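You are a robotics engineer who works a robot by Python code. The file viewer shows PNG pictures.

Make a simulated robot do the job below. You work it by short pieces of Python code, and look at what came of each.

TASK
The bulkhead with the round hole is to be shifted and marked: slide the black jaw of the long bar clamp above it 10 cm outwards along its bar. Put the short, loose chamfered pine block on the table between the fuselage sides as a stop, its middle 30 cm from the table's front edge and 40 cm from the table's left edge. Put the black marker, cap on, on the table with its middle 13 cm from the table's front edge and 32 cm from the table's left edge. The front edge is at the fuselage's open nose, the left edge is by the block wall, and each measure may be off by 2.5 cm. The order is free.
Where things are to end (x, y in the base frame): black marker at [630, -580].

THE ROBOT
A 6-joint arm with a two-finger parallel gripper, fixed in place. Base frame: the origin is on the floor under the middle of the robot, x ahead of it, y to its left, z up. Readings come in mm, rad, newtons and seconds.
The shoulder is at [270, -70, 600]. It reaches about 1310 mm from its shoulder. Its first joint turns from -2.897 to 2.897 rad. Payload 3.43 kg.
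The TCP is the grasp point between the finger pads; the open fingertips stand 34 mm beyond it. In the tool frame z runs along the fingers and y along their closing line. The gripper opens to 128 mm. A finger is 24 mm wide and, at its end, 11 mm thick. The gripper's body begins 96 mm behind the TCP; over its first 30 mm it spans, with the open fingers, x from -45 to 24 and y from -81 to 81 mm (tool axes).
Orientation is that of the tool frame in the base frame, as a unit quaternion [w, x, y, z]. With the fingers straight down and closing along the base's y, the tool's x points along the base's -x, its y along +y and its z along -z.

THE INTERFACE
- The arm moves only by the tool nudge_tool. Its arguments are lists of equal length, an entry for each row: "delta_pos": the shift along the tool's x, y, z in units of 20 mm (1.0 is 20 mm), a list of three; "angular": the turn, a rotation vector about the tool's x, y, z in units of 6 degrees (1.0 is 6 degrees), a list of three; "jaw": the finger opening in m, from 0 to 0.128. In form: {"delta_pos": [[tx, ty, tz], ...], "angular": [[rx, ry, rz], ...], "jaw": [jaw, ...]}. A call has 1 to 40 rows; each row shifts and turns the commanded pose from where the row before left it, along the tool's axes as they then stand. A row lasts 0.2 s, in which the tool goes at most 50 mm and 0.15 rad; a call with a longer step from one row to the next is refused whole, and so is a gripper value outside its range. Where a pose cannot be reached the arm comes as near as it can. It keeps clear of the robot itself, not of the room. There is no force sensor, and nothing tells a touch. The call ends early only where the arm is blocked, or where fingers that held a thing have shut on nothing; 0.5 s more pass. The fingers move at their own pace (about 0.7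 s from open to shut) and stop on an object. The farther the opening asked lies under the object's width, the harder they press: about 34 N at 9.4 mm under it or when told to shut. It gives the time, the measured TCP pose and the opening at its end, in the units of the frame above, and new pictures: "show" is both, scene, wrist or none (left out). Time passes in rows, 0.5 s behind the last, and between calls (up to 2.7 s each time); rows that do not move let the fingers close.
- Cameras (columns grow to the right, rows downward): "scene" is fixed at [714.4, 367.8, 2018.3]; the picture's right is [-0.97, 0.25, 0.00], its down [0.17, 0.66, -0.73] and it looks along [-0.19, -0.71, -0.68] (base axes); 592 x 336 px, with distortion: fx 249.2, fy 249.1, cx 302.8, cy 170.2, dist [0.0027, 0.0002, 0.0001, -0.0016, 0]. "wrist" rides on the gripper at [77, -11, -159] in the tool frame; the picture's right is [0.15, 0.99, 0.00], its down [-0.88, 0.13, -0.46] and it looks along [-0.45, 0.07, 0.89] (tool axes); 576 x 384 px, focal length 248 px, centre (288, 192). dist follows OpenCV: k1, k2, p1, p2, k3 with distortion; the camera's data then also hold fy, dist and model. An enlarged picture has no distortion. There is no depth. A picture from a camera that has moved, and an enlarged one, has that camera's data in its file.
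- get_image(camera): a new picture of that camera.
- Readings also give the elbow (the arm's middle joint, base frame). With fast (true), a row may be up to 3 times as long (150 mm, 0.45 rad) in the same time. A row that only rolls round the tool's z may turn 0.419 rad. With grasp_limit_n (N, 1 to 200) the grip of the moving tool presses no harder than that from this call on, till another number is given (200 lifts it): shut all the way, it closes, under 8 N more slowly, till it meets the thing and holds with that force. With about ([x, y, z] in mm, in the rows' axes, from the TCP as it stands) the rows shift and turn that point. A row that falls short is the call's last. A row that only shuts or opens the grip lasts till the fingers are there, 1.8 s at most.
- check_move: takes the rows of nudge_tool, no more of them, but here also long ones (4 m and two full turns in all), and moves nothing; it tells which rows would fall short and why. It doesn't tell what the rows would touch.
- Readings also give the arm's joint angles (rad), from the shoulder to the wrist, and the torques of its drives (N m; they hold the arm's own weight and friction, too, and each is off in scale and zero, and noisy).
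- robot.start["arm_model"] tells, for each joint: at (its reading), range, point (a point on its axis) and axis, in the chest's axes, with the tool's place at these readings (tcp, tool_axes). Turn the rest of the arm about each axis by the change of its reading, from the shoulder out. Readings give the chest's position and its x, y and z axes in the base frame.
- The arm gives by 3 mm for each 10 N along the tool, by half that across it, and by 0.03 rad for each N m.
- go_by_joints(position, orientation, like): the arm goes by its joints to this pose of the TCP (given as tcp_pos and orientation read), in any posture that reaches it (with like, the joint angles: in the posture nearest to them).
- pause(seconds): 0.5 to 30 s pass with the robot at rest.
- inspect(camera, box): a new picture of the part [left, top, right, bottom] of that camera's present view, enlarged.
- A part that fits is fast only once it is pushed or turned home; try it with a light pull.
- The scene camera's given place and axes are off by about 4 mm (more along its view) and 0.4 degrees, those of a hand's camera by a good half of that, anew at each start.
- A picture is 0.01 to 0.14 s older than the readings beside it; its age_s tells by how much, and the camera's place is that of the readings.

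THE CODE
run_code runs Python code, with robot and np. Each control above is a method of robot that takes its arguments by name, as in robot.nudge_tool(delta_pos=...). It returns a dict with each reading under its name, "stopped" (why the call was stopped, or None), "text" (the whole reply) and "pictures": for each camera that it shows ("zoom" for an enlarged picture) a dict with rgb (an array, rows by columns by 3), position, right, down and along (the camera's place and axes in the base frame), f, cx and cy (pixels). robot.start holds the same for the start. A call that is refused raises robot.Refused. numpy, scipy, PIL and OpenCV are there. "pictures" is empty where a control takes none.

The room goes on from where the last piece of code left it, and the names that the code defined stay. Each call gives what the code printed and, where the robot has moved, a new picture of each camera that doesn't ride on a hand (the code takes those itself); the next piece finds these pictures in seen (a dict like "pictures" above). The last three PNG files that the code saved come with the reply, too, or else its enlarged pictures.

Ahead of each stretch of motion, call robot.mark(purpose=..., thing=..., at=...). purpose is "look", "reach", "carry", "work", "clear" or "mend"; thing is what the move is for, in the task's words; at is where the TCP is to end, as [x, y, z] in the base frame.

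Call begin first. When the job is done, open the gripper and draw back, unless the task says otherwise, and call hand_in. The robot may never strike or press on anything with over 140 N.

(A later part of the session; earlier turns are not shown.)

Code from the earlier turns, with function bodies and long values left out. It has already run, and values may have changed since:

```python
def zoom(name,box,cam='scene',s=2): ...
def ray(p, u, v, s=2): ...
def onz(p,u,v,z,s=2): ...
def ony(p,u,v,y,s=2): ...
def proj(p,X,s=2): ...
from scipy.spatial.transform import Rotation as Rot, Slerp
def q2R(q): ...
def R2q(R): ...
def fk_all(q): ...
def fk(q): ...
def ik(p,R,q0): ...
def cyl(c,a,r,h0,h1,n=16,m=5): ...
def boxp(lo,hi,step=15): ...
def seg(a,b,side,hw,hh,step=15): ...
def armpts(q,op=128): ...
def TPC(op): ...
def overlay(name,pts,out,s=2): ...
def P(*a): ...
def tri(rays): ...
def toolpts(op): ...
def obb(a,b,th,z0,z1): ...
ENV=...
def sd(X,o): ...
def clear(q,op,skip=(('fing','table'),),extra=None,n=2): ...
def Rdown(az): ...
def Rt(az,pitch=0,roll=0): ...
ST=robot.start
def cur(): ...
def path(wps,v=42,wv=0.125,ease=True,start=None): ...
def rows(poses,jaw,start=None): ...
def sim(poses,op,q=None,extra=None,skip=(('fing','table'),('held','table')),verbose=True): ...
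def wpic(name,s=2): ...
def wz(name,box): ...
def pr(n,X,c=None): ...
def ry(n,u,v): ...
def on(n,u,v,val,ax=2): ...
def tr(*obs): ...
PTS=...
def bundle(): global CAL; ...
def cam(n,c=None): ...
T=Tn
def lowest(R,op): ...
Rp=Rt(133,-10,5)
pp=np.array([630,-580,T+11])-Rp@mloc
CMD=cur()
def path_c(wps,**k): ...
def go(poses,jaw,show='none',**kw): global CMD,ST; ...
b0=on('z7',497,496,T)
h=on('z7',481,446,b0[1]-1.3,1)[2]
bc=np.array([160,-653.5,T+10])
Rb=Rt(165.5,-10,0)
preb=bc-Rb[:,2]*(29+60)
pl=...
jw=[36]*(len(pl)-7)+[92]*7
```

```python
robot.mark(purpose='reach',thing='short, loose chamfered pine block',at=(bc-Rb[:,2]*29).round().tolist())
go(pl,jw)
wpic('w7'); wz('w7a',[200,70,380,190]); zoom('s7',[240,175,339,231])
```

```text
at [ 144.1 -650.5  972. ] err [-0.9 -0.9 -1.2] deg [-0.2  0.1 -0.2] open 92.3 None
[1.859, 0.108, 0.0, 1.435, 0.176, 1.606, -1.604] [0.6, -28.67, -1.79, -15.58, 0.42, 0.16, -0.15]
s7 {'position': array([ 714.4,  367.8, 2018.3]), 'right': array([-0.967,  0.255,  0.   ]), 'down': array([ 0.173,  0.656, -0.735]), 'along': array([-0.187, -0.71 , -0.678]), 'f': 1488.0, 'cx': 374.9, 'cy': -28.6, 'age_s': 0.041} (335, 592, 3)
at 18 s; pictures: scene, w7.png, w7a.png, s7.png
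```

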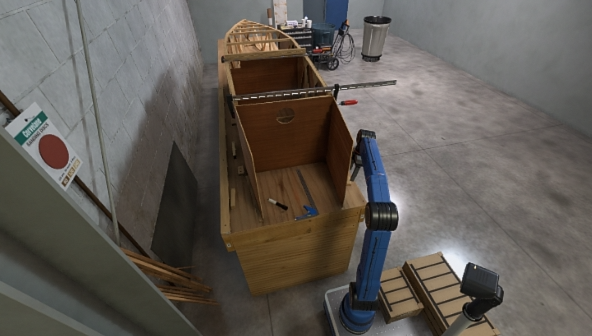

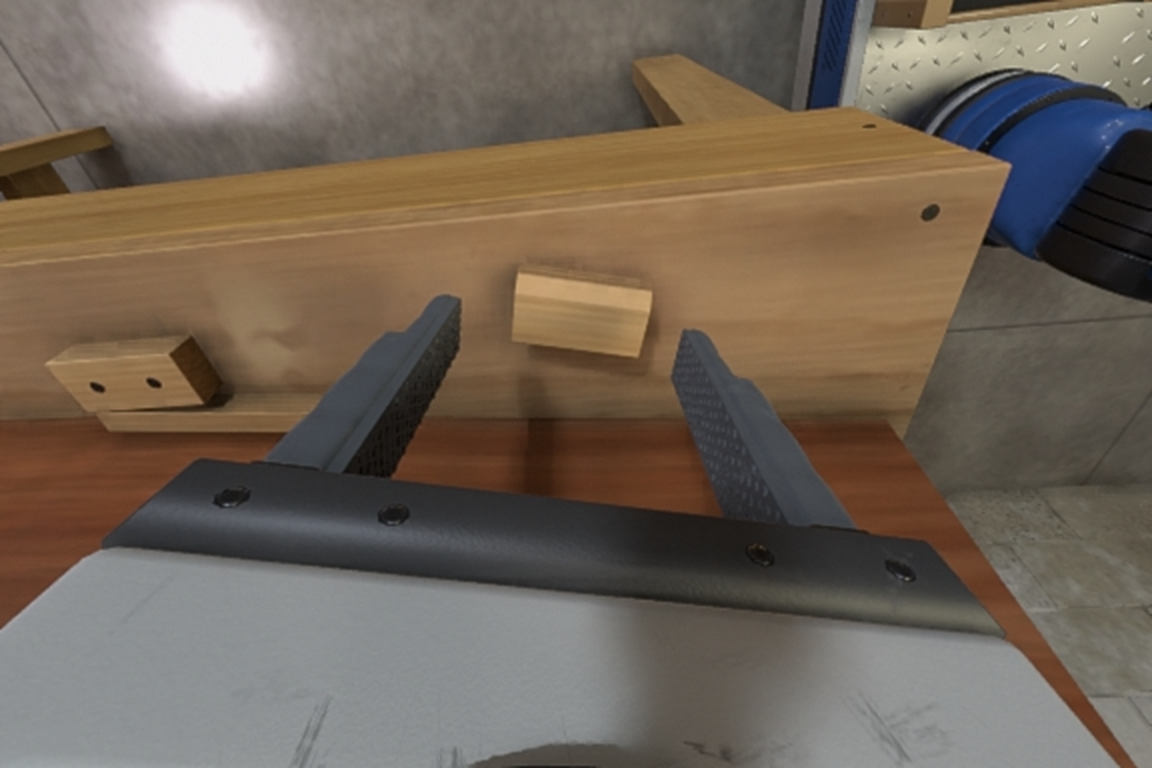

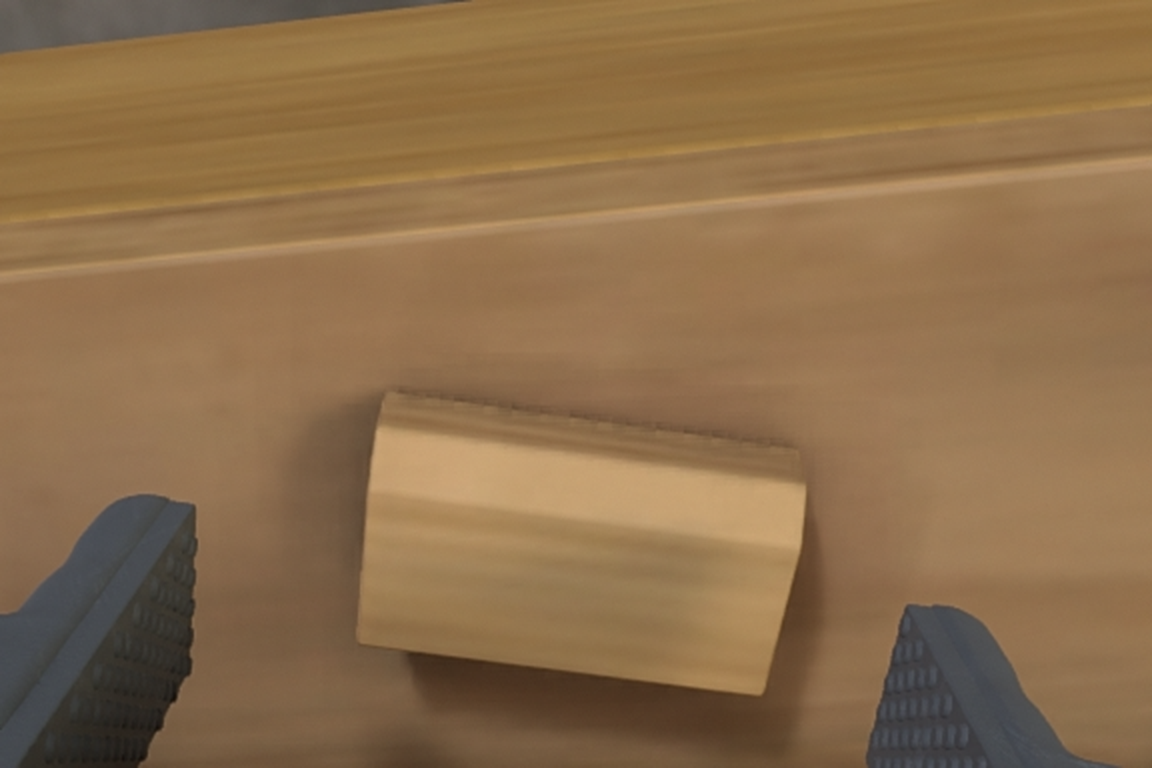

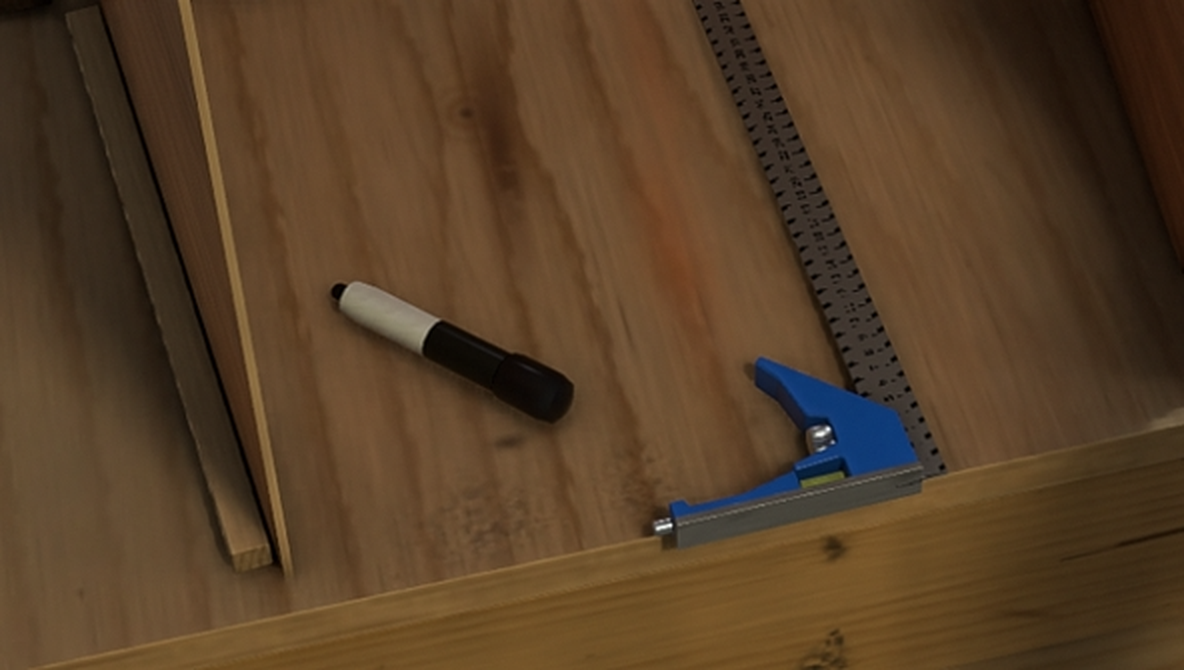

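```python
wz('w7b',[420,55,540,135])
a=on('s7',337,290,T+9); b=on('s7',564,403,T+13); P('marker',a,b,(a+b)/2)
PTS['TcornerR']=[('z4',991,410),('w7',1010,164)]
PTS['TscrewR']=[('z4',933,371),('w7',930,213)]
PTS['Tblk']=[('z7',497,496),('w7a',799,450)]
PTS['blk1']=[('z7',502,461),('w7a',806,484)]
PTS['blk2']=[('z7',481,446),('w7a',799,549)]
PTS['blk3']=[('z7',446,268),('w7a',369,490)]
PTS['blk4']=[('z7',466,285),('w7a',377,424)]
Tn=bundle()
C=[on('w7a',*u,z) for u,z in [((799,450),Tn),((386,391),Tn),((357,642),Tn+19.5),((764,695),Tn+19.5)]]
P(*C,np.mean(C,0)); d=(C[0]-C[1]+C[3]-C[2])/2; print(np.linalg.norm(d),np.degrees(np.arctan2(d[1],d[0])))
P('side base',on('w7',888,422,Tn),on('w7',470,420,Tn),on('w7',20,421,Tn))
```

```text
marker [ 673.9 -629.7  884.6] [ 579.4 -528.   888.6] [ 626.7 -578.8  886.6]
cal [-1.59 -1.75  8.18 -0.02 -0.36 -0.04  2.02  1.45 -2.03 -0.17  0.08  0.09] T 877.8733673246333 +- 1.1570837667410627 cost 11.705773146337854 122
screw [ 923.6 -496.3  896.6] [-0.2 -0.5] [0.3 0.6] [-0.1  0.4]
Tside [ 723.5 -471.8  878. ] [0.2 1.1] [-1.4  1. ]
battop [ 745.5 -479.   892.4] [0.1 1. ] [ 0.4 -1.5] [1.4 0.6]
Tbat [ 744.7 -479.5  877.8] [-1.2 -0.5] [-0.4  0.7] [-2.8 -2.4]
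Tcorner [ 948.3 -451.7  877.8] [ 0.4 -0.1] [1.5 1.1]
apron [ 897.7 -453.1  809.4] [-0.2 -0.1] [-0.2 -0.7]
Tb1 [ 869.2 -616.3  877.9] [-0.6 -0.7] [ 0.6 -4.2]
Tb2 [ 889.7 -618.7  877.8] [0.9 0. ] [1.4 3.1]
b3 [ 889.  -615.4  903.9] [-0.1 -0.6] [ 1.3 -1.5]
Ffloor [ 909.8 -461.3    0.7] [1.  0.6] [-0.9  0.7] [0.  2.8]
nail [ 881.  -459.9  153.7] [-0.1  0.2] [-0.4 -1. ] [0.2 0.6]
TcornerR [ 115.8 -449.9  877.7] [ 0.2 -0.8] [2.9 4.3]
TscrewR [ 133.2 -479.5  877.8] [-0.  -0.2] [1.1 0.5]
Tblk [ 154.6 -613.   878.3] [-0.2  0.9] [-2.7 -1.4]
blk1 [ 154.7 -613.2  891.7] [0.7 0.4] [-2.4  3. ]
blk2 [ 161.5 -614.3  898.3] [-0.6 -0.4] [ 2.1 -2.6]
blk3 [ 145.  -679.   898.9] [-0.6 -0.6] [ 2.4 -2.6]
blk4 [ 138.3 -678.   891.5] [0.3 0.3] [-1.2  1.3]
known [ 1.2 -1.9] [-1.4  1.9] [ 0.2 -1.4] [-1.3  8.7] [ 4.4 -0.6] [-1.9 -1.7] [-1.1  1.4] [ 3.4 -1.9]
[ 155.  -612.6  877.9] [ 138.6 -678.   877.9] [ 173.  -686.6  897.4] [ 189.4 -620.7  897.4] [ 164.  -649.5  887.6]
67.66763253118218 75.96660786396208
side base [ 266.5 -464.1  877.9] [ 242.2 -728.8  877.9] [  217.5 -1028.4   877.9]
at 18 s; pictures: w7b.png
```

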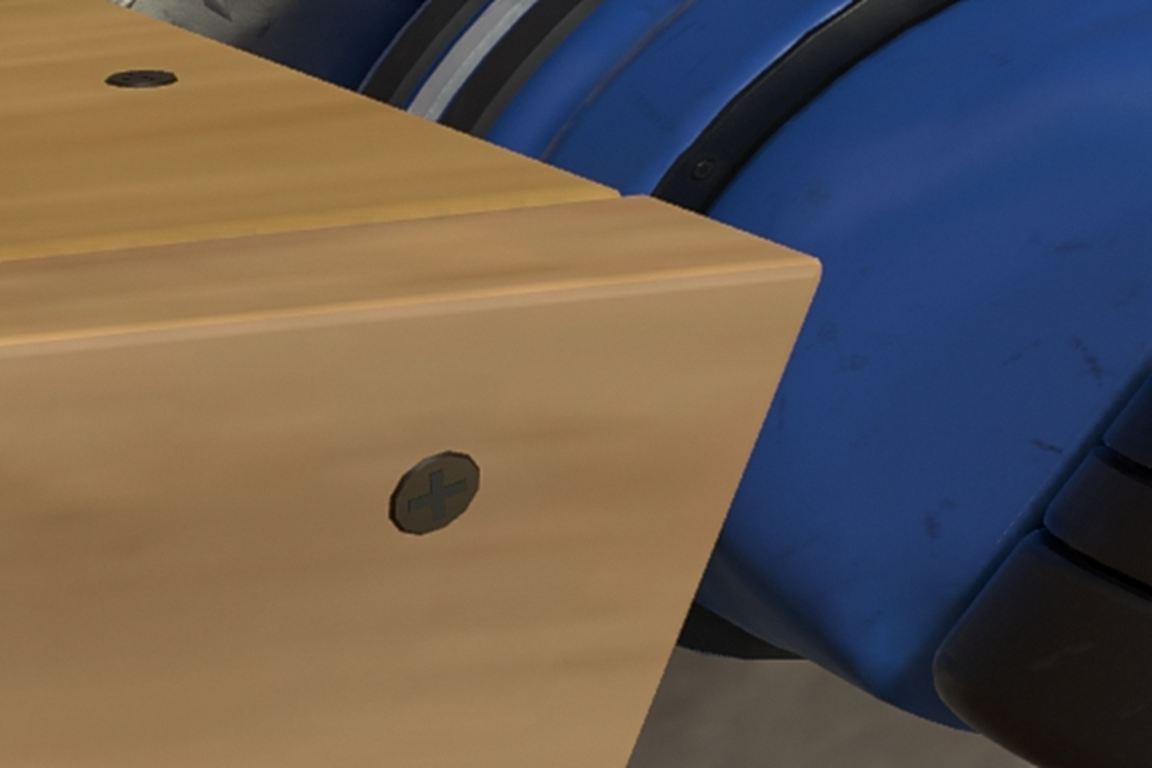

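```python
T=878.
ENV.update({'table':obb([532,-449],[532,-3000],836,0,T),'right':obb([268,-463],[222,-885],10,T,1372),'ruler':obb([420,-450],[440,-855],28,T,T+6)})
bc=np.array([164,-649.5,T+10]); Rb=Rt(166,-10,0); pb=bc-Rb[:,2]*29.3
pl=path_c([(pb,Rb)],v=28)
sim(pl,92,verbose=False)
go(pl+[pl[-1]],[92]*len(pl)+[0],grasp_limit_n=25)
wpic('w8')
```

```text
worst (47.4, 'body', 'right')
at [ 159.5 -648.8  915.7] err [ 0.4 -0.5 -1.2] deg [-0.1 -0.3 -0.2] open 67.1 None
[1.84, 0.094, 0.0, 1.567, 0.18, 1.487, -1.614] [0.11, -25.36, -1.92, -14.96, 0.15, 0.07, -0.07]
at 22 s; pictures: scene, w8.png
```

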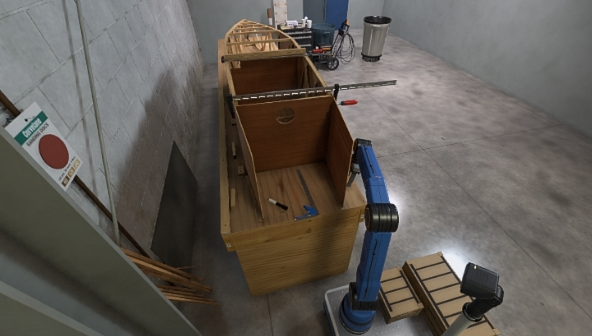

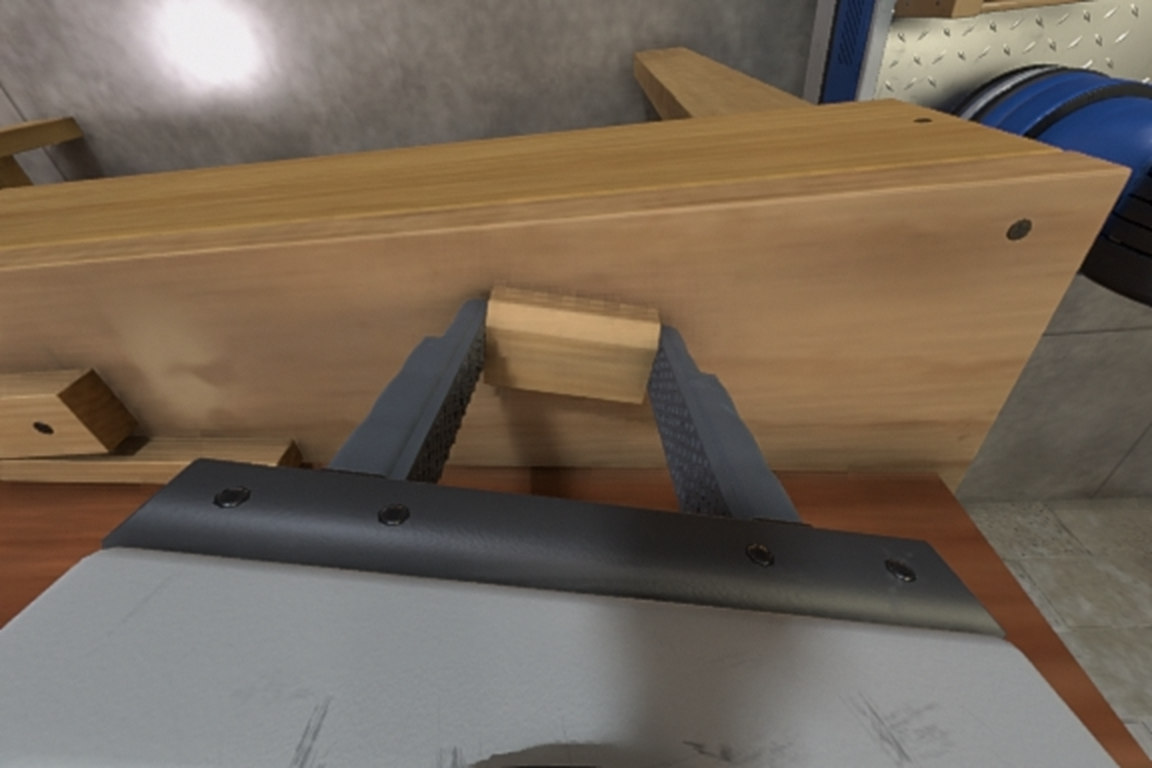

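```python
pG,RG_=cur(); bloc=RG_.T@(bc-pG); print(bloc)
heldB=(boxp([-17.5,-34,-10],[17.5,34,10],10)@Rdown(166).T+bc-pG)@RG_
Rq=Rt(90,-10,0); pq=np.array([550,-750,T+10])-Rq@bloc
pl=path_c([(np.array([154,-625,965.]),Rb),(np.array([163,-455,990.]),Rt(160,-10,0)),(np.array([270,-360,995.]),Rt(138,-10,0)),(np.array([400,-440,995.]),Rt(115,-10,0)),(np.array([505,-640,980.]),Rt(95,-10,0)),(pq+[0,0,14],Rq)],v=40)
sim(pl,67,extra=heldB)
print(robot.check_move(**rows(pl,0,start=CMD))['text'])
```

```text
[ 0.476  0.352 28.066]
0 [ 158. -645.  929.] [ 1.84  0.09  1.55  0.18  1.51 -1.61]  [(49.2, 'body', 'right'), (57.0, 'fore2', 'right')]
1 [ 155. -634.  956.] [ 1.85  0.07  1.51  0.18  1.56 -1.61]  [(53.4, 'body', 'right'), (61.3, 'fore2', 'right')]
2 [ 154. -601.  973.] [ 1.87  0.02  1.54  0.18  1.59 -1.62]  [(57.2, 'body', 'right'), (66.5, 'held', 'right')]
3 [ 156. -563.  980.] [ 1.89 -0.04  1.59  0.18  1.61 -1.63]  [(59.7, 'body', 'right'), (69.2, 'held', 'right')]
4 [ 157. -525.  985.] [ 1.91 -0.11  1.65  0.18  1.62 -1.64]  [(61.2, 'body', 'right'), (71.1, 'held', 'right')]
5 [ 160. -487.  988.] [ 1.94 -0.17  1.7   0.18  1.63 -1.63]  [(63.9, 'body', 'right'), (71.8, 'held', 'right')]
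6 [ 164. -448.  990.] [ 1.96 -0.24  1.75  0.18  1.63 -1.59]  [(69.7, 'body', 'right'), (75.2, 'held', 'right')]
7 [ 183. -415.  992.] [ 1.95 -0.31  1.8   0.18  1.64 -1.48]  [(64.9, 'body', 'right'), (70.6, 'held', 'right')]
8 [ 210. -388.  994.] [ 1.9  -0.38  1.85  0.17  1.64 -1.34]  [(55.9, 'body', 'right'), (61.7, 'held', 'right')]
9 [ 242. -367.  995.] [ 1.81 -0.44  1.88  0.16  1.63 -1.15]  [(45.7, 'body', 'right'), (58.6, 'fing', 'right')]
10 [ 277. -360.  995.] [ 1.67 -0.47  1.9   0.14  1.6  -0.9 ]  [(39.0, 'body', 'right'), (57.0, 'fing', 'right')]
11 [ 312. -372.  995.] [ 1.52 -0.45  1.89  0.11  1.56 -0.64]  [(31.8, 'body', 'right'), (49.9, 'fing', 'right')]
12 [ 345. -392.  995.] [ 1.4  -0.42  1.87  0.07  1.53 -0.43]  [(37.9, 'body', 'right'), (47.9, 'fing', 'right')]
13 [ 375. -416.  995.] [ 1.31 -0.37  1.84  0.04  1.5  -0.25]  [(50.3, 'body', 'right'), (55.5, 'wrist', 'right')]
14 [ 403. -443.  995.] [ 1.24 -0.31  1.8   0.02  1.48 -0.09]  [(61.6, 'held', 'square'), (64.7, 'body', 'right')]
15 [ 426. -474.  994.] [ 1.2  -0.25  1.75 -0.01  1.46  0.03]  [(60.9, 'held', 'square'), (63.2, 'fing', 'square')]
16 [ 445. -507.  993.] [ 1.18 -0.18  1.7  -0.02  1.45  0.13]  [(59.3, 'held', 'square'), (61.6, 'fing', 'square')]
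17 [ 462. -541.  990.] [ 1.16 -0.12  1.64 -0.03  1.44  0.2 ]  [(57.1, 'held', 'square'), (59.3, 'fing', 'square')]
18 [ 477. -576.  987.] [ 1.16 -0.05  1.58 -0.04  1.44  0.25]  [(58.8, 'held', 'square'), (63.0, 'fing', 'square')]
19 [ 492. -612.  984.] [ 1.16  0.02  1.52 -0.05  1.44  0.3 ]  [(64.1, 'held', 'ruler'), (64.3, 'fing', 'ruler')]
20 [ 508. -646.  979.] [ 1.15  0.09  1.45 -0.06  1.44  0.34]  [(62.1, 'fing', 'ruler'), (64.8, 'held', 'ruler')]
21 [ 523. -680.  968.] [ 1.15  0.15  1.39 -0.06  1.43  0.37]  [(57.7, 'fing', 'ruler'), (63.4, 'held', 'ruler')]
22 [ 536. -712.  951.] [ 1.15  0.21  1.34 -0.07  1.42  0.4 ]  [(53.8, 'fing', 'ruler'), (62.2, 'held', 'ruler')]
23 [ 546. -736.  936.] [ 1.15  0.26  1.31 -0.07  1.41  0.42]  [(54.9, 'fing', 'ruler'), (64.6, 'held', 'ruler')]
24 [ 550. -746.  930.] [ 1.15  0.28  1.3  -0.07  1.4   0.43]  [(56.4, 'fing', 'ruler'), (66.6, 'held', 'ruler')]
every row is in reach
at 22 s; pictures: scene
```

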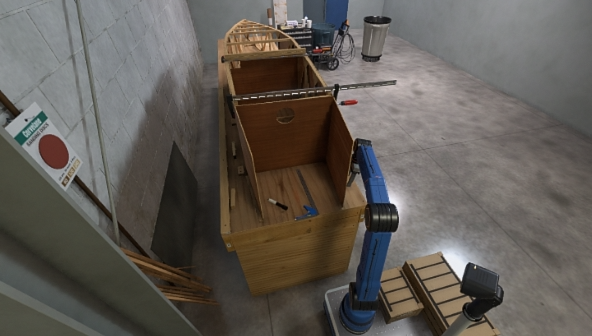

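```python
robot.mark(purpose='carry',thing='short, loose chamfered pine block',at=pq.round().tolist())
go(pl,0)
wpic('w9'); zoom('s9',[215,140,375,230])
q,e=ik(pq,Rq,ST['joint angles']); print(clear(q,90,n=4))
```

```text
at [ 548.9 -747.2  927.8] err [-0.7 -1.6 -1.9] deg [-0.2  0.1  0.1] open 67.1 None
[1.157, 0.279, 0.0, 1.299, -0.066, 1.401, 0.421] [0.59, -36.84, -1.42, -15.99, -0.03, 0.07, -0.17]
s9 {'position': array([ 714.4,  367.8, 2018.3]), 'right': array([-0.967,  0.255,  0.   ]), 'down': array([ 0.173,  0.656, -0.735]), 'along': array([-0.187, -0.71 , -0.678]), 'f': 922.7, 'cx': 324.2, 'cy': 112.4, 'age_s': 0.016} (335, 592, 3)
[(43.1, 'fing', 'ruler'), (106.8, 'body', 'bulk'), (109.5, 'fing', 'marker'), (116.7, 'fing', 'bulk')]
at 27 s; pictures: scene, w9.png, s9.png
```

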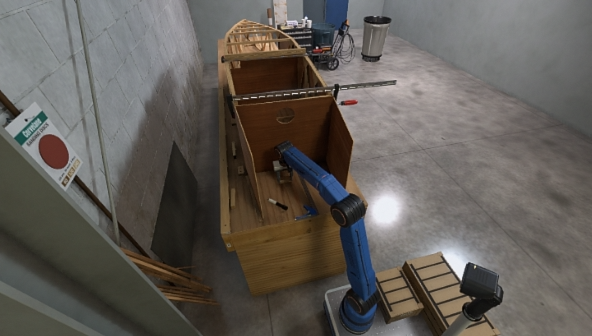

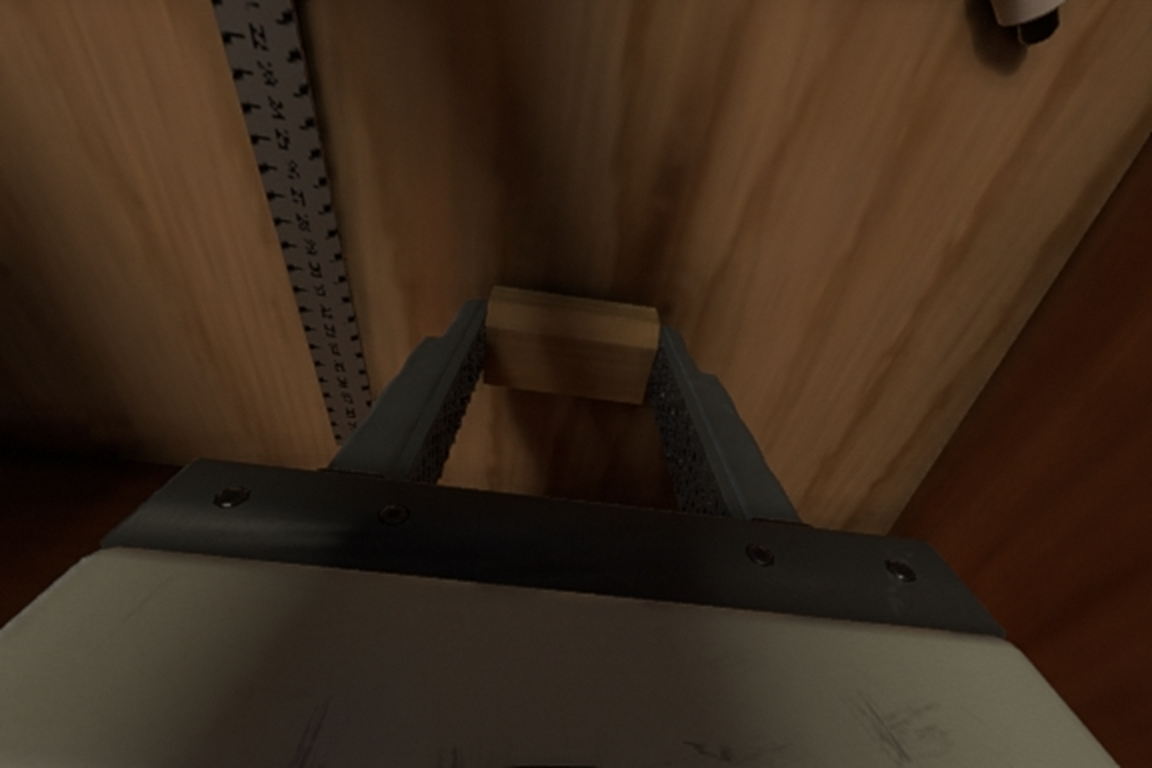

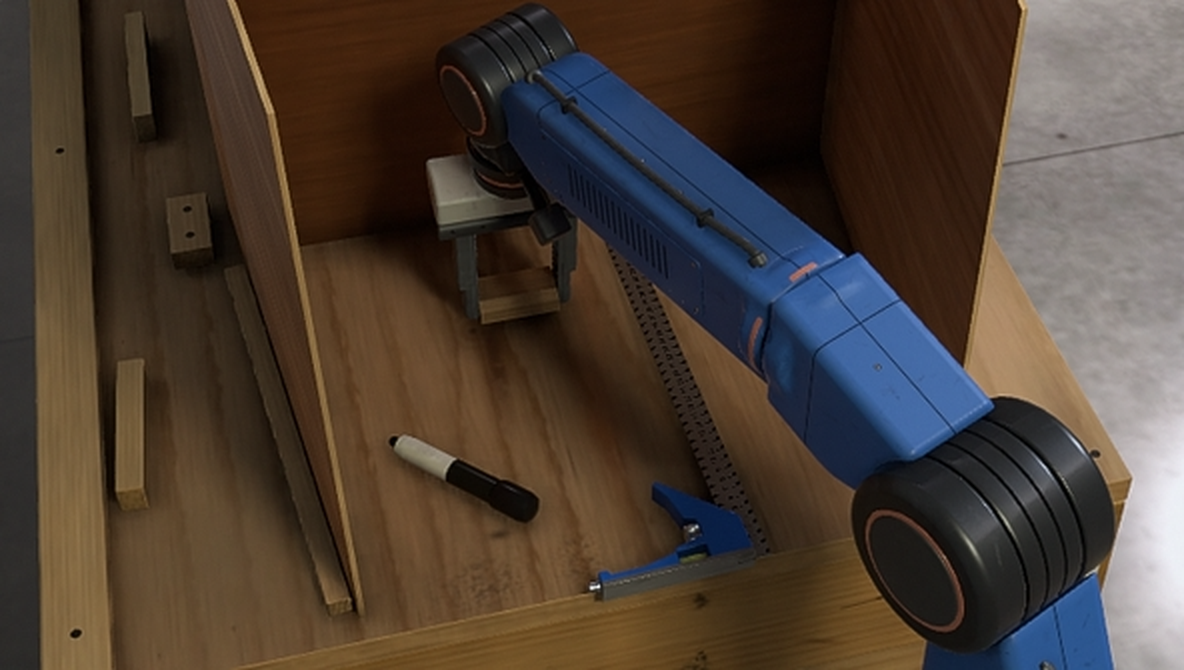

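```python
pl=path_c([(pq+[0.5,1.2,0.6],Rq)],v=14)
go(pl+[pl[-1]]*2,[0]*(len(pl)+1)+[88])
wpic('w10')
c=on('z8',417,393,T); d=on('z8',58,453,T); P('bulk',c,d,on('z3',338,333,c[1],1),on('z5',365,313,d[1],1))
a=on('z4',689,445,T); P('Rfront',a,on('z8',557,290,a[1],1))
P('side top at bulk',on('z11',386,372,c[1],1),on('z11',386,347,c[1],1))
for y in (-900,-915,-930,-945,-960):
    P(str(y),'head front TL',on('z11',416,143,y,1),'TR',on('z11',498,137,y,1),'BL',on('z11',409,293,y,1),'bar top',on('z11',500,153,y-8,1),'bar bot',on('z11',492,243,y-8,1),'bar@side',on('z11',333,260,y-8,1),'handle',on('z11',860,470,y-12,1))
zoom('c1',[326,80,350,96]); zoom('c2',[222,88,256,122])
```

```text
at [ 548.  -744.7  915.1] err [-2.1 -0.3 -1.2] deg [-0.2  0.1  0.1] open 88.4 None
[1.157, 0.276, 0.0, 1.328, -0.07, 1.375, 0.422] [0.42, -35.21, -1.84, -16.16, 0.08, 0.04, -0.01]
bulk [ 230.7 -876.5  878. ] [ 716.4 -881.2  878. ] [ 218.9 -876.5 1365.2] [ 760.9 -881.2 1372.9]
Rfront [ 267.  -466.1  878. ] [ 268.1 -466.1 1347. ]
side top at bulk [ 217.1 -876.5 1358.8] [ 217.8 -876.5 1366.5]
-900 head front TL [ 204.5 -900.  1415.7] TR [ 179.6 -900.  1414.6] BL [ 202.6 -900.  1370.3] bar top [ 175.1 -908.  1405.9] bar bot [ 174.8 -908.  1378.6] bar@side [ 223.8 -908.  1379.3] handle [  42.9 -912.  1287.1]
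-915 head front TL [ 198.4 -915.  1408.5] TR [ 173.3 -915.  1407.5] BL [ 196.5 -915.  1362.6] bar top [ 168.7 -923.  1398.7] bar bot [ 168.4 -923.  1371.1] bar@side [ 218.1 -923.  1371.8] handle [  35.  -927.  1278.5]
-930 head front TL [ 192.4 -930.  1401.4] TR [ 166.9 -930.  1400.3] BL [ 190.4 -930.  1354.9] bar top [ 162.4 -938.  1391.5] bar bot [ 162.1 -938.  1363.6] bar@side [ 212.3 -938.  1364.3] handle [  27.1 -942.  1269.9]
-945 head front TL [ 186.3 -945.  1394.3] TR [ 160.5 -945.  1393.2] BL [ 184.3 -945.  1347.3] bar top [ 156.  -953.  1384.3] bar bot [ 155.7 -953.  1356.1] bar@side [ 206.5 -953.  1356.8] handle [  19.2 -957.  1261.3]
-960 head front TL [ 180.2 -960.  1387.2] TR [ 154.2 -960.  1386.1] BL [ 178.3 -960.  1339.6] bar top [ 149.6 -968.  1377.1] bar bot [ 149.3 -968.  1348.6] bar@side [ 200.7 -968.  1349.3] handle [  11.3 -972.  1252.8]
c1 {'position': array([ 714.4,  367.8, 2018.3]), 'right': array([-0.967,  0.255,  0.   ]), 'down': array([ 0.173,  0.656, -0.735]), 'along': array([-0.187, -0.71 , -0.678]), 'f': 3903.3, 'cx': -256.2, 'cy': 1456.1, 'age_s': 0.037} (335, 592, 3)
c2 {'position': array([ 714.4,  367.8, 2018.3]), 'right': array([-0.967,  0.255,  0.   ]), 'down': array([ 0.173,  0.656, -0.735]), 'along': array([-0.187, -0.71 , -0.678]), 'f': 2451.3, 'cx': 921.8, 'cy': 808.1, 'age_s': 0.037} (335, 592, 3)
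at 29 s; pictures: scene, w10.png, c1.png, c2.png
```

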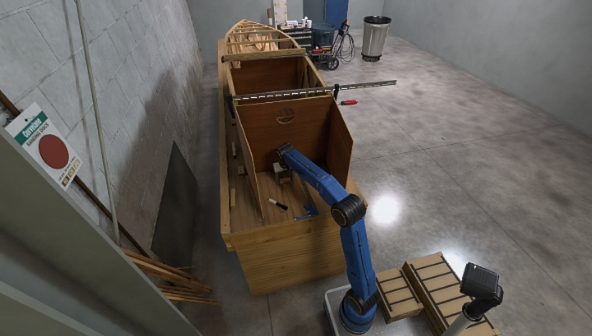

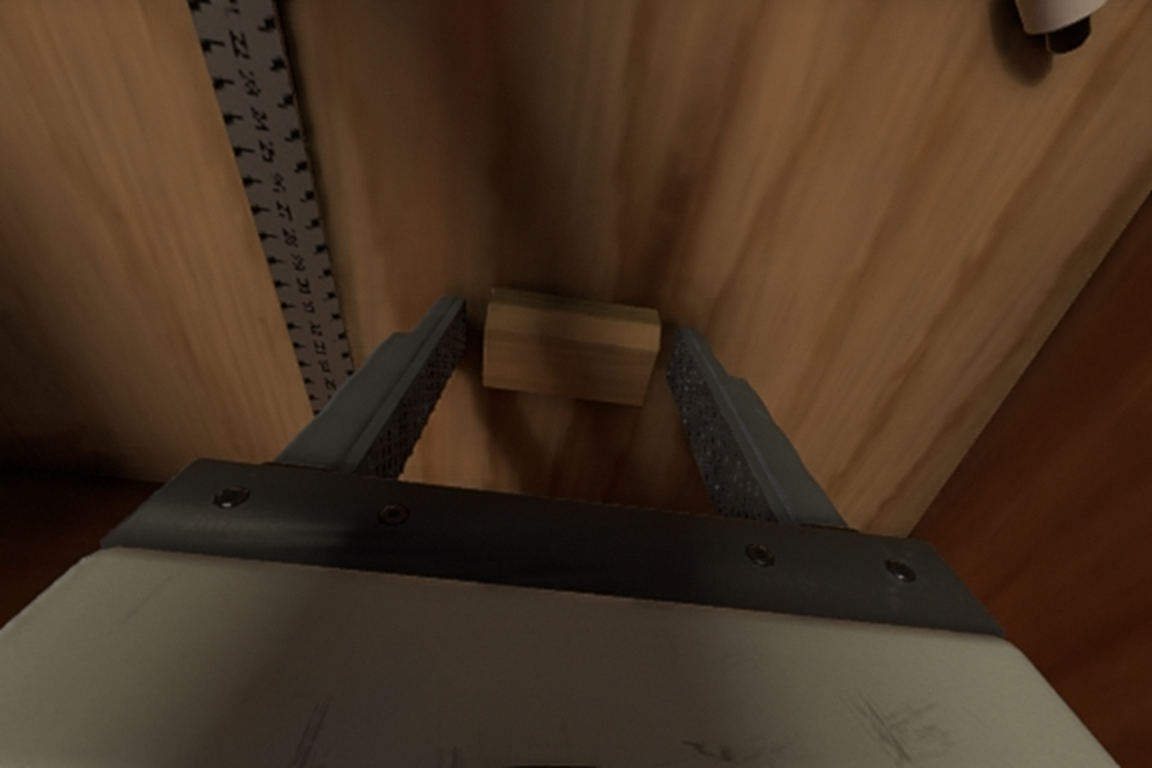

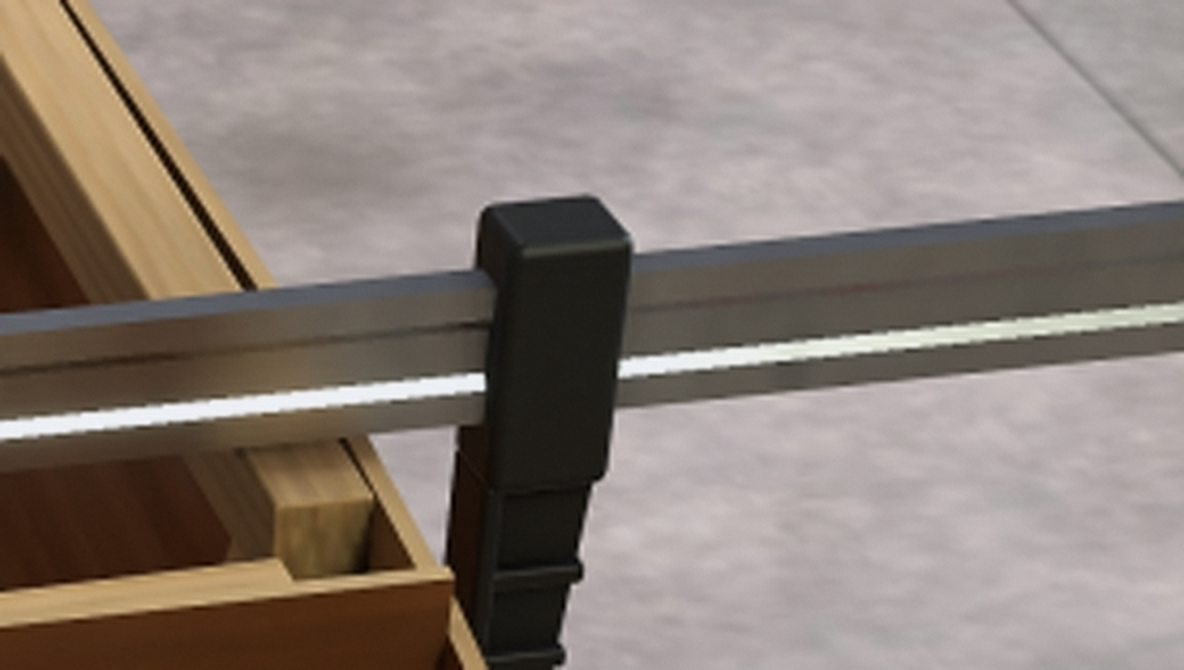

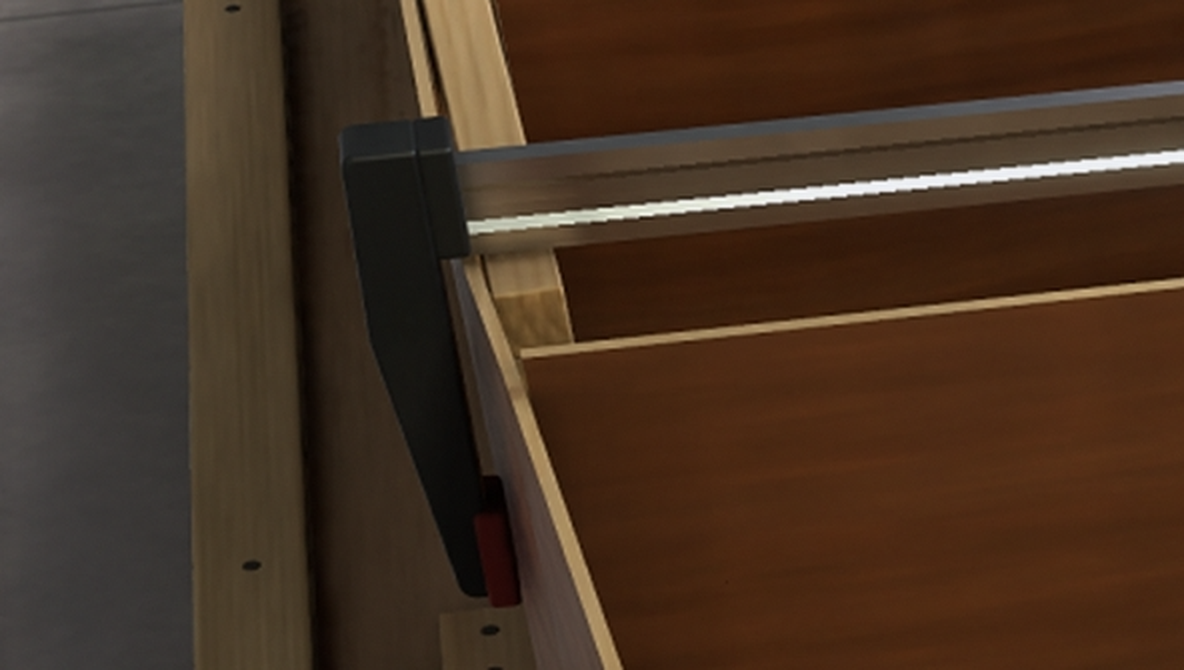

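```python
ENV.update({'block':obb([514,-749],[583,-749],35,T,T+20),
 'right':obb([268,-463],[243,-680],9,T,1354),'right2':obb([243,-680],[219,-885],10,T,1360),'right3':obb([220,-876],[200,-1200],8,T,1367),
 'bulk':obb([218,-880],[762,-884],8,T,1372),
 'bar':obb([-230,-940],[780,-940],7,1364,1392),'head':obb([167,-940],[192,-940],22,1355,1401),'jarm':obb([170,-940],[192,-940],18,1255,1355),'handle':obb([27,-940],[170,-940],32,1254,1286)})
for pit in (8,12,15,18):
  for az in (90,93):
    R=Rt(az,-(90-pit),0); p=np.array([180,-934,1388])-R[:,2]*34
    q,e=ik(p,R,[1.7,.5,0,.5,0,1,0]); print(pit,az,R[:,2],round(e,3),q,clear(q,45,n=6))
Rj=Rt(91,-78,0); prej=np.array([180,-934,1388])-Rj[:,2]*(34+65)
pl=path_c([(np.array([547,-735,985.]),Rt(90,-14,0)),(np.array([480,-690,1220.]),Rt(92,-48,0)),(np.array([365,-690,1440.]),Rt(92,-74,0)),(np.array([245,-705,1470.]),Rj),(np.array([172,-750,1445.]),Rj),(prej,Rj)],v=42)
jw=[88]*4+[46]*(len(pl)-4)
sim(pl,jw)
print(robot.check_move(**rows(pl,jw,start=CMD))['text'])
```

```text
8 90 [-0.    -0.99  -0.139] 0.0 [ 1.723  0.248  0.     0.803  0.244  0.672 -0.213] [(2.5, 'fing', 'bar'), (9.1, 'fing', 'right3'), (9.5, 'fing', 'head'), (9.5, 'fore2', 'right'), (11.6, 'fing', 'bulk'), (18.4, 'body', 'right2')]
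8 93 [ 0.052 -0.989 -0.139] 0.0 [ 1.748  0.255  0.     0.793  0.36   0.695 -0.313] [(0.7, 'fing', 'bar'), (9.1, 'fing', 'right3'), (9.4, 'fing', 'head'), (12.4, 'fing', 'bulk'), (16.0, 'fore2', 'right'), (18.4, 'body', 'right2')]
12 90 [-0.    -0.978 -0.208] 0.0 [ 1.722  0.296  0.     0.681  0.205  0.814 -0.173] [(2.2, 'fing', 'bar'), (9.3, 'fing', 'right3'), (9.5, 'fing', 'head'), (10.0, 'fore2', 'right'), (14.8, 'fing', 'bulk'), (23.7, 'fing', 'jarm')]
12 93 [ 0.051 -0.977 -0.208] 0.0 [ 1.747  0.303  0.     0.669  0.304  0.834 -0.256] [(0.7, 'fing', 'bar'), (9.3, 'fing', 'head'), (9.3, 'fing', 'right3'), (14.9, 'fing', 'bulk'), (17.0, 'fore2', 'right'), (23.7, 'fing', 'jarm')]
15 90 [-0.    -0.966 -0.259] 0.0 [ 1.721  0.344  0.     0.562  0.181  0.934 -0.148] [(2.0, 'fing', 'bar'), (9.4, 'fing', 'right3'), (9.5, 'fing', 'head'), (10.5, 'fore2', 'right'), (16.8, 'fing', 'bulk'), (23.8, 'fing', 'jarm')]
15 93 [ 0.051 -0.965 -0.259] 0.0 [ 1.746  0.353  0.     0.547  0.27   0.953 -0.218] [(0.7, 'fing', 'bar'), (9.3, 'fing', 'head'), (9.4, 'fing', 'right3'), (17.0, 'fing', 'bulk'), (17.5, 'fore2', 'right'), (23.8, 'fing', 'jarm')]
18 90 [-0.    -0.951 -0.309] 0.0 [ 1.72   0.422  0.     0.383  0.161  1.085 -0.122] [(1.8, 'fing', 'bar'), (9.5, 'fing', 'head'), (9.6, 'fing', 'right3'), (10.6, 'fore2', 'right'), (15.7, 'fore1', 'right'), (19.0, 'fing', 'bulk')]
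18 93 [ 0.05  -0.95  -0.309] 0.0 [ 1.744  0.437  0.     0.355  0.24   1.109 -0.179] [(0.7, 'fing', 'bar'), (9.3, 'fing', 'head'), (9.6, 'fing', 'right3'), (17.7, 'fore2', 'right'), (19.1, 'fing', 'bulk'), (23.5, 'fore1', 'right')]
0 [ 550. -743.  930.] [ 1.15  0.27  1.31 -0.08  1.39  0.43]  [(8.0, 'fing', 'block'), (46.7, 'fing', 'ruler')]
1 [ 549. -738.  962.] [ 1.14  0.25  1.27 -0.09  1.41  0.43]  [(29.3, 'fing', 'block'), (61.0, 'fing', 'ruler')]
2 [ 545. -732. 1003.] [ 1.13  0.23  1.23 -0.12  1.44  0.44]  [(69.0, 'fing', 'block'), (92.5, 'fing', 'ruler')]
3 [ 539. -723. 1043.] [ 1.13  0.19  1.21 -0.15  1.42  0.44]  [(109.3, 'fing', 'block'), (126.2, 'fore2', 'right')]
4 [ 529. -713. 1082.] [ 1.12  0.14  1.21 -0.19  1.39  0.44]  [(127.4, 'fore2', 'right'), (139.0, 'fing', 'bulk')]
5 [ 516. -704. 1121.] [ 1.12  0.09  1.21 -0.23  1.33  0.44]  [(127.6, 'fore2', 'right'), (145.6, 'fing', 'bulk')]
6 [ 503. -696. 1160.] [ 1.11  0.04  1.22 -0.27  1.27  0.43]  [(126.6, 'fore2', 'right'), (150.9, 'fing', 'bulk')]
7 [ 488. -691. 1199.] [ 1.12  0.    1.23 -0.31  1.2   0.42]  [(123.7, 'fore2', 'right'), (151.4, 'wrist', 'right')]
8 [ 473. -690. 1238.] [ 1.13 -0.03  1.22 -0.34  1.13  0.41]  [(118.2, 'fore2', 'right'), (136.4, 'wrist', 'right')]
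9 [ 459. -690. 1277.] [ 1.15 -0.04  1.18 -0.36  1.08  0.39]  [(111.5, 'fore2', 'right'), (125.9, 'wrist', 'right')]
10 [ 445. -690. 1317.] [ 1.17 -0.04  1.14 -0.36  1.05  0.36]  [(105.4, 'fore2', 'right'), (113.0, 'body', 'right')]
11 [ 429. -690. 1355.] [ 1.2  -0.04  1.08 -0.35  1.02  0.33]  [(102.8, 'fore2', 'right'), (104.4, 'body', 'right')]
12 [ 409. -690. 1392.] [ 1.24 -0.04  1.02 -0.32  1.    0.28]  [(92.6, 'cam', 'right'), (97.3, 'body', 'right')]
13 [ 384. -690. 1425.] [ 1.3  -0.03  0.96 -0.27  0.98  0.23]  [(76.3, 'cam', 'right'), (95.7, 'body', 'right')]
14 [ 349. -691. 1447.] [ 1.38 -0.03  0.94 -0.19  0.93  0.16]  [(53.9, 'cam', 'right'), (94.7, 'body', 'right')]
15 [ 309. -694. 1460.] [ 1.48 -0.03  0.92 -0.08  0.91  0.06]  [(43.7, 'cam', 'right'), (87.0, 'fing', 'right2')]
16 [ 269. -700. 1468.] [ 1.58 -0.02  0.89  0.04  0.91 -0.03]  [(48.9, 'cam', 'right'), (89.3, 'fing', 'right2')]
17 [ 228. -710. 1468.] [ 1.68  0.    0.88  0.16  0.9  -0.13]  [(48.8, 'cam', 'right'), (90.4, 'fing', 'right2')]
18 [ 192. -727. 1459.] [ 1.77  0.03  0.88  0.27  0.89 -0.22]  [(58.3, 'cam', 'right'), (79.8, 'fing', 'right2')]
19 [ 172. -757. 1442.] [ 1.8   0.06  0.88  0.32  0.87 -0.26]  [(60.9, 'fore2', 'right'), (64.1, 'cam', 'right')]
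20 [ 173. -795. 1425.] [ 1.78  0.11  0.86  0.3   0.83 -0.25]  [(35.1, 'fore2', 'right'), (47.9, 'fing', 'right2')]
21 [ 176. -825. 1413.] [ 1.76  0.15  0.84  0.28  0.81 -0.24]  [(22.6, 'fore2', 'right'), (31.4, 'fing', 'bulk')]
22 [ 178. -837. 1409.] [ 1.75  0.17  0.83  0.27  0.8  -0.23]  [(20.0, 'fore2', 'right'), (20.2, 'fing', 'bulk')]
every row is in reach
at 29 s; pictures: scene
```

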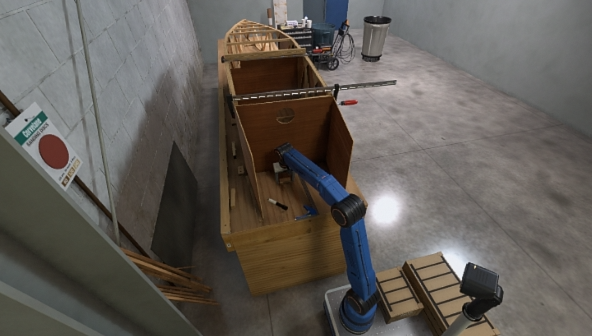

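```python
Rj=Rt(92.5,-78,0); tipj=np.array([180,-934,1388.]); prej=tipj-Rj[:,2]*(34+70)+[0,0,3]
pl=path_c([(np.array([548,-737,985.]),Rt(90,-14,0)),(np.array([480,-690,1220.]),Rt(92,-48,0)),(np.array([365,-690,1440.]),Rt(92,-74,0)),(np.array([245,-705,1470.]),Rj),(np.array([172,-750,1445.]),Rj),(prej,Rj)],v=42)
jw=[88]*4+[46]*(len(pl)-4)
sim(pl[2:],jw[2:],verbose=False)
robot.mark(purpose='reach',thing='black jaw of the long bar clamp',at=(tipj-Rj[:,2]*34).round().tolist())
go(pl,jw)
wpic('w11'); wz('w11a',[228,110,348,190]); zoom('s11',[290,75,440,185])
```

```text
worst (25.9, 'fore2', 'right')
at [ 175.6 -830.5 1412.5] err [ 0.   1.9 -0.1] deg [-0.  -0.1  0. ] open 45.9 None
[1.777, 0.178, 0.0, 0.794, 0.333, 0.838, -0.278] [0.68, -28.48, -1.66, -12.74, 0.47, -1.1, -0.24]
s11 {'position': array([ 714.4,  367.8, 2018.3]), 'right': array([-0.967,  0.255,  0.   ]), 'down': array([ 0.173,  0.656, -0.735]), 'along': array([-0.187, -0.71 , -0.678]), 'f': 757.4, 'cx': 106.5, 'cy': 289.5, 'age_s': 0.035} (335, 592, 3)
at 34 s; pictures: scene, w11.png, w11a.png, s11.png
```

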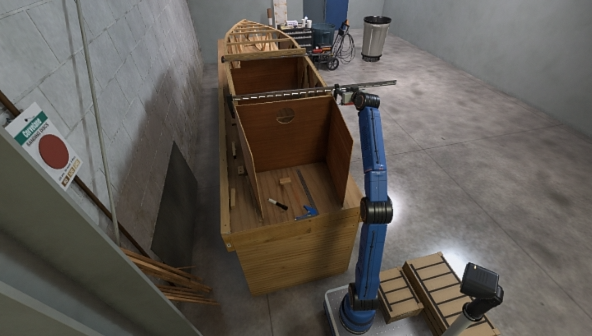

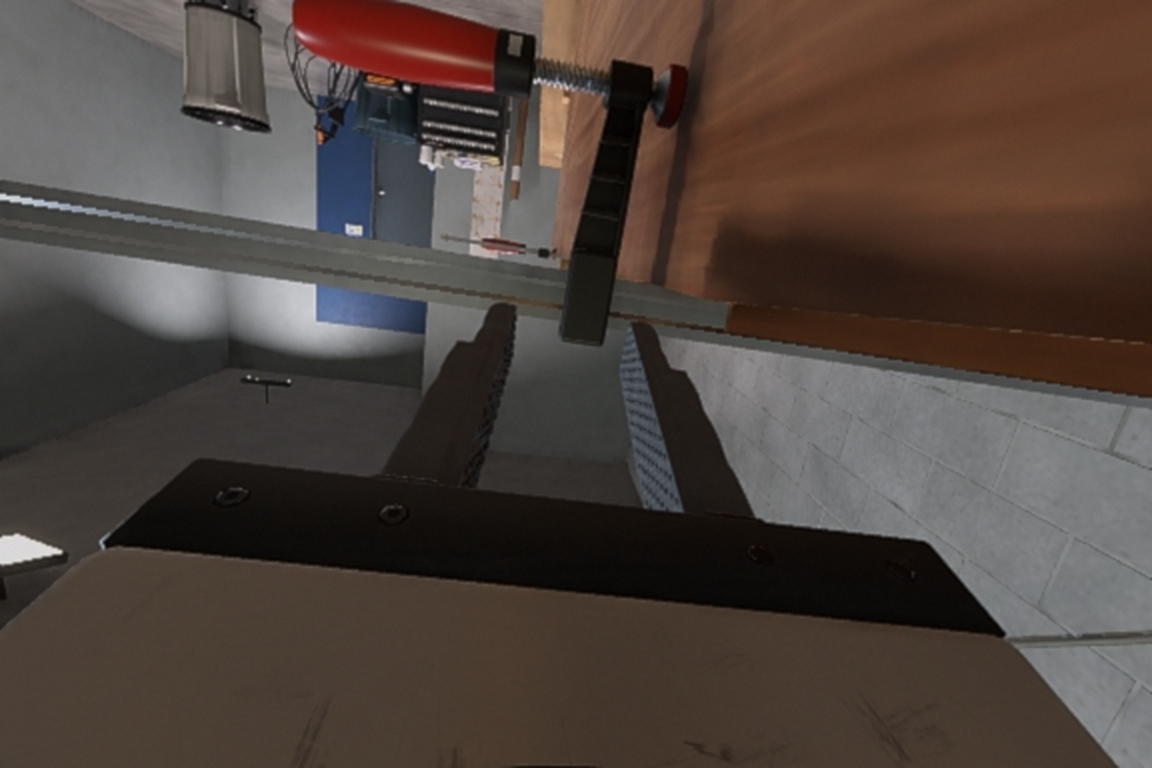

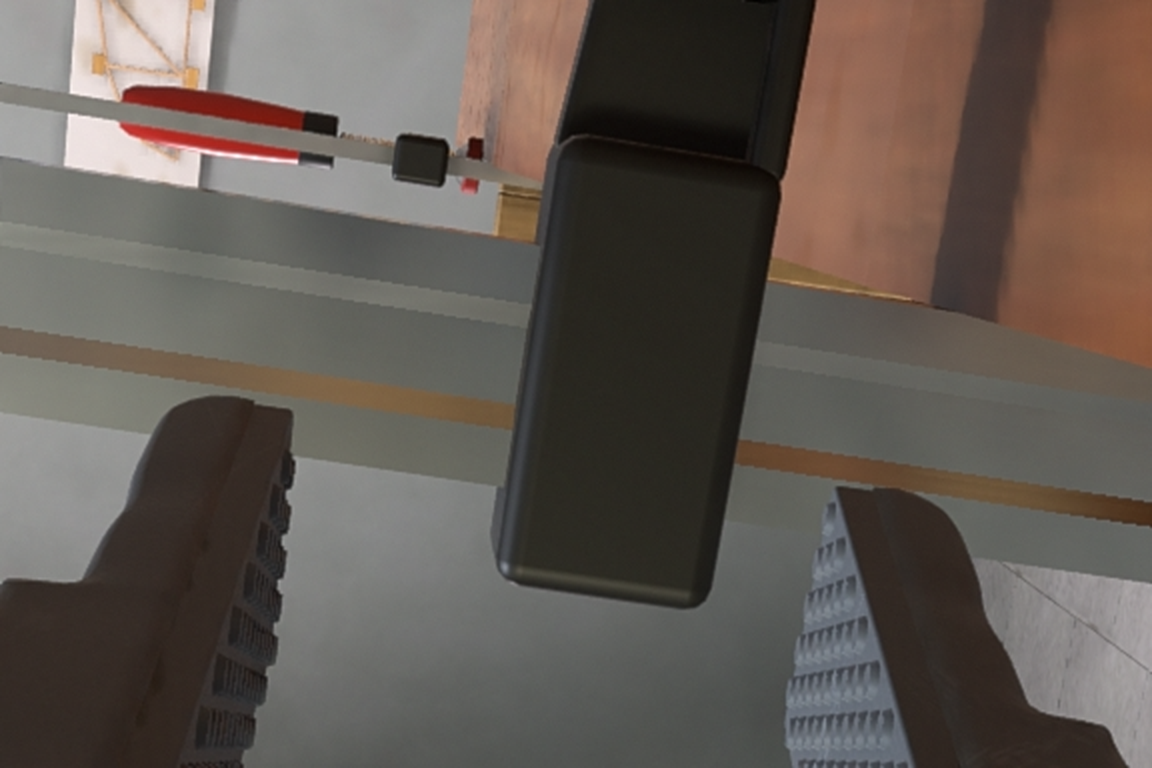

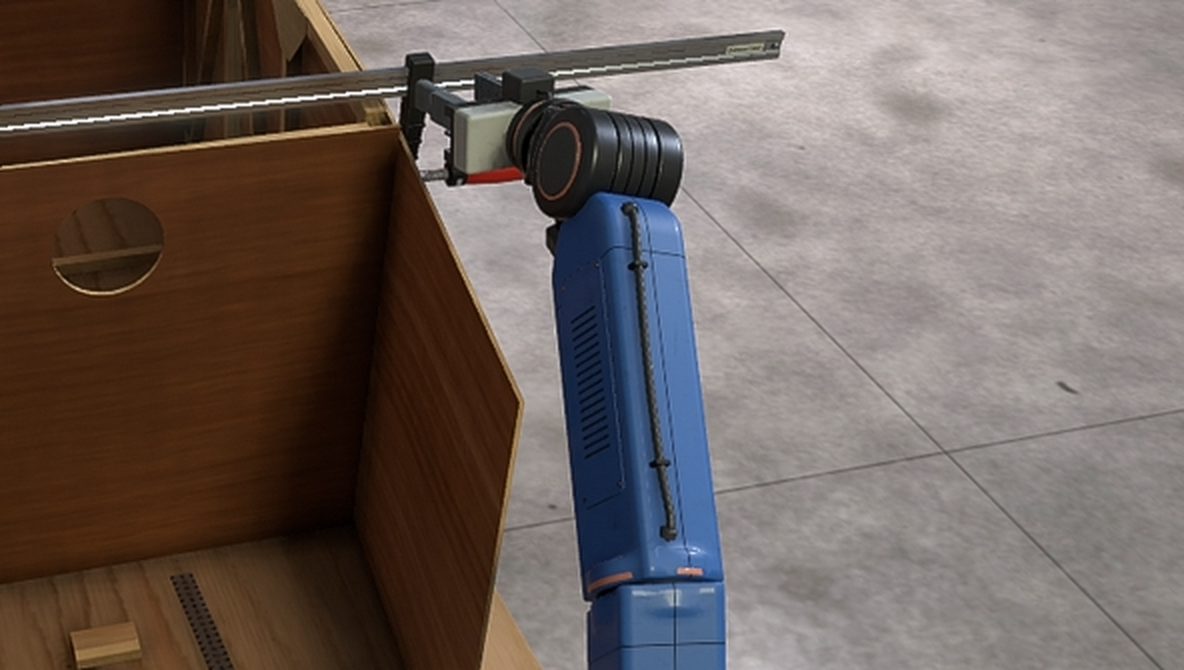

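```python
wz('w11b',[235,0,355,80]); wz('w11c',[330,130,450,210]); zoom('s12',[322,78,366,112])
```

```text
s12 {'position': array([ 714.4,  367.8, 2018.3]), 'right': array([-0.967,  0.255,  0.   ]), 'down': array([ 0.173,  0.656, -0.735]), 'along': array([-0.187, -0.71 , -0.678]), 'f': 2451.3, 'cx': -109.8, 'cy': 907.5, 'age_s': 0.035} (335, 592, 3)
at 34 s; pictures: w11b.png, w11c.png, s12.png
```

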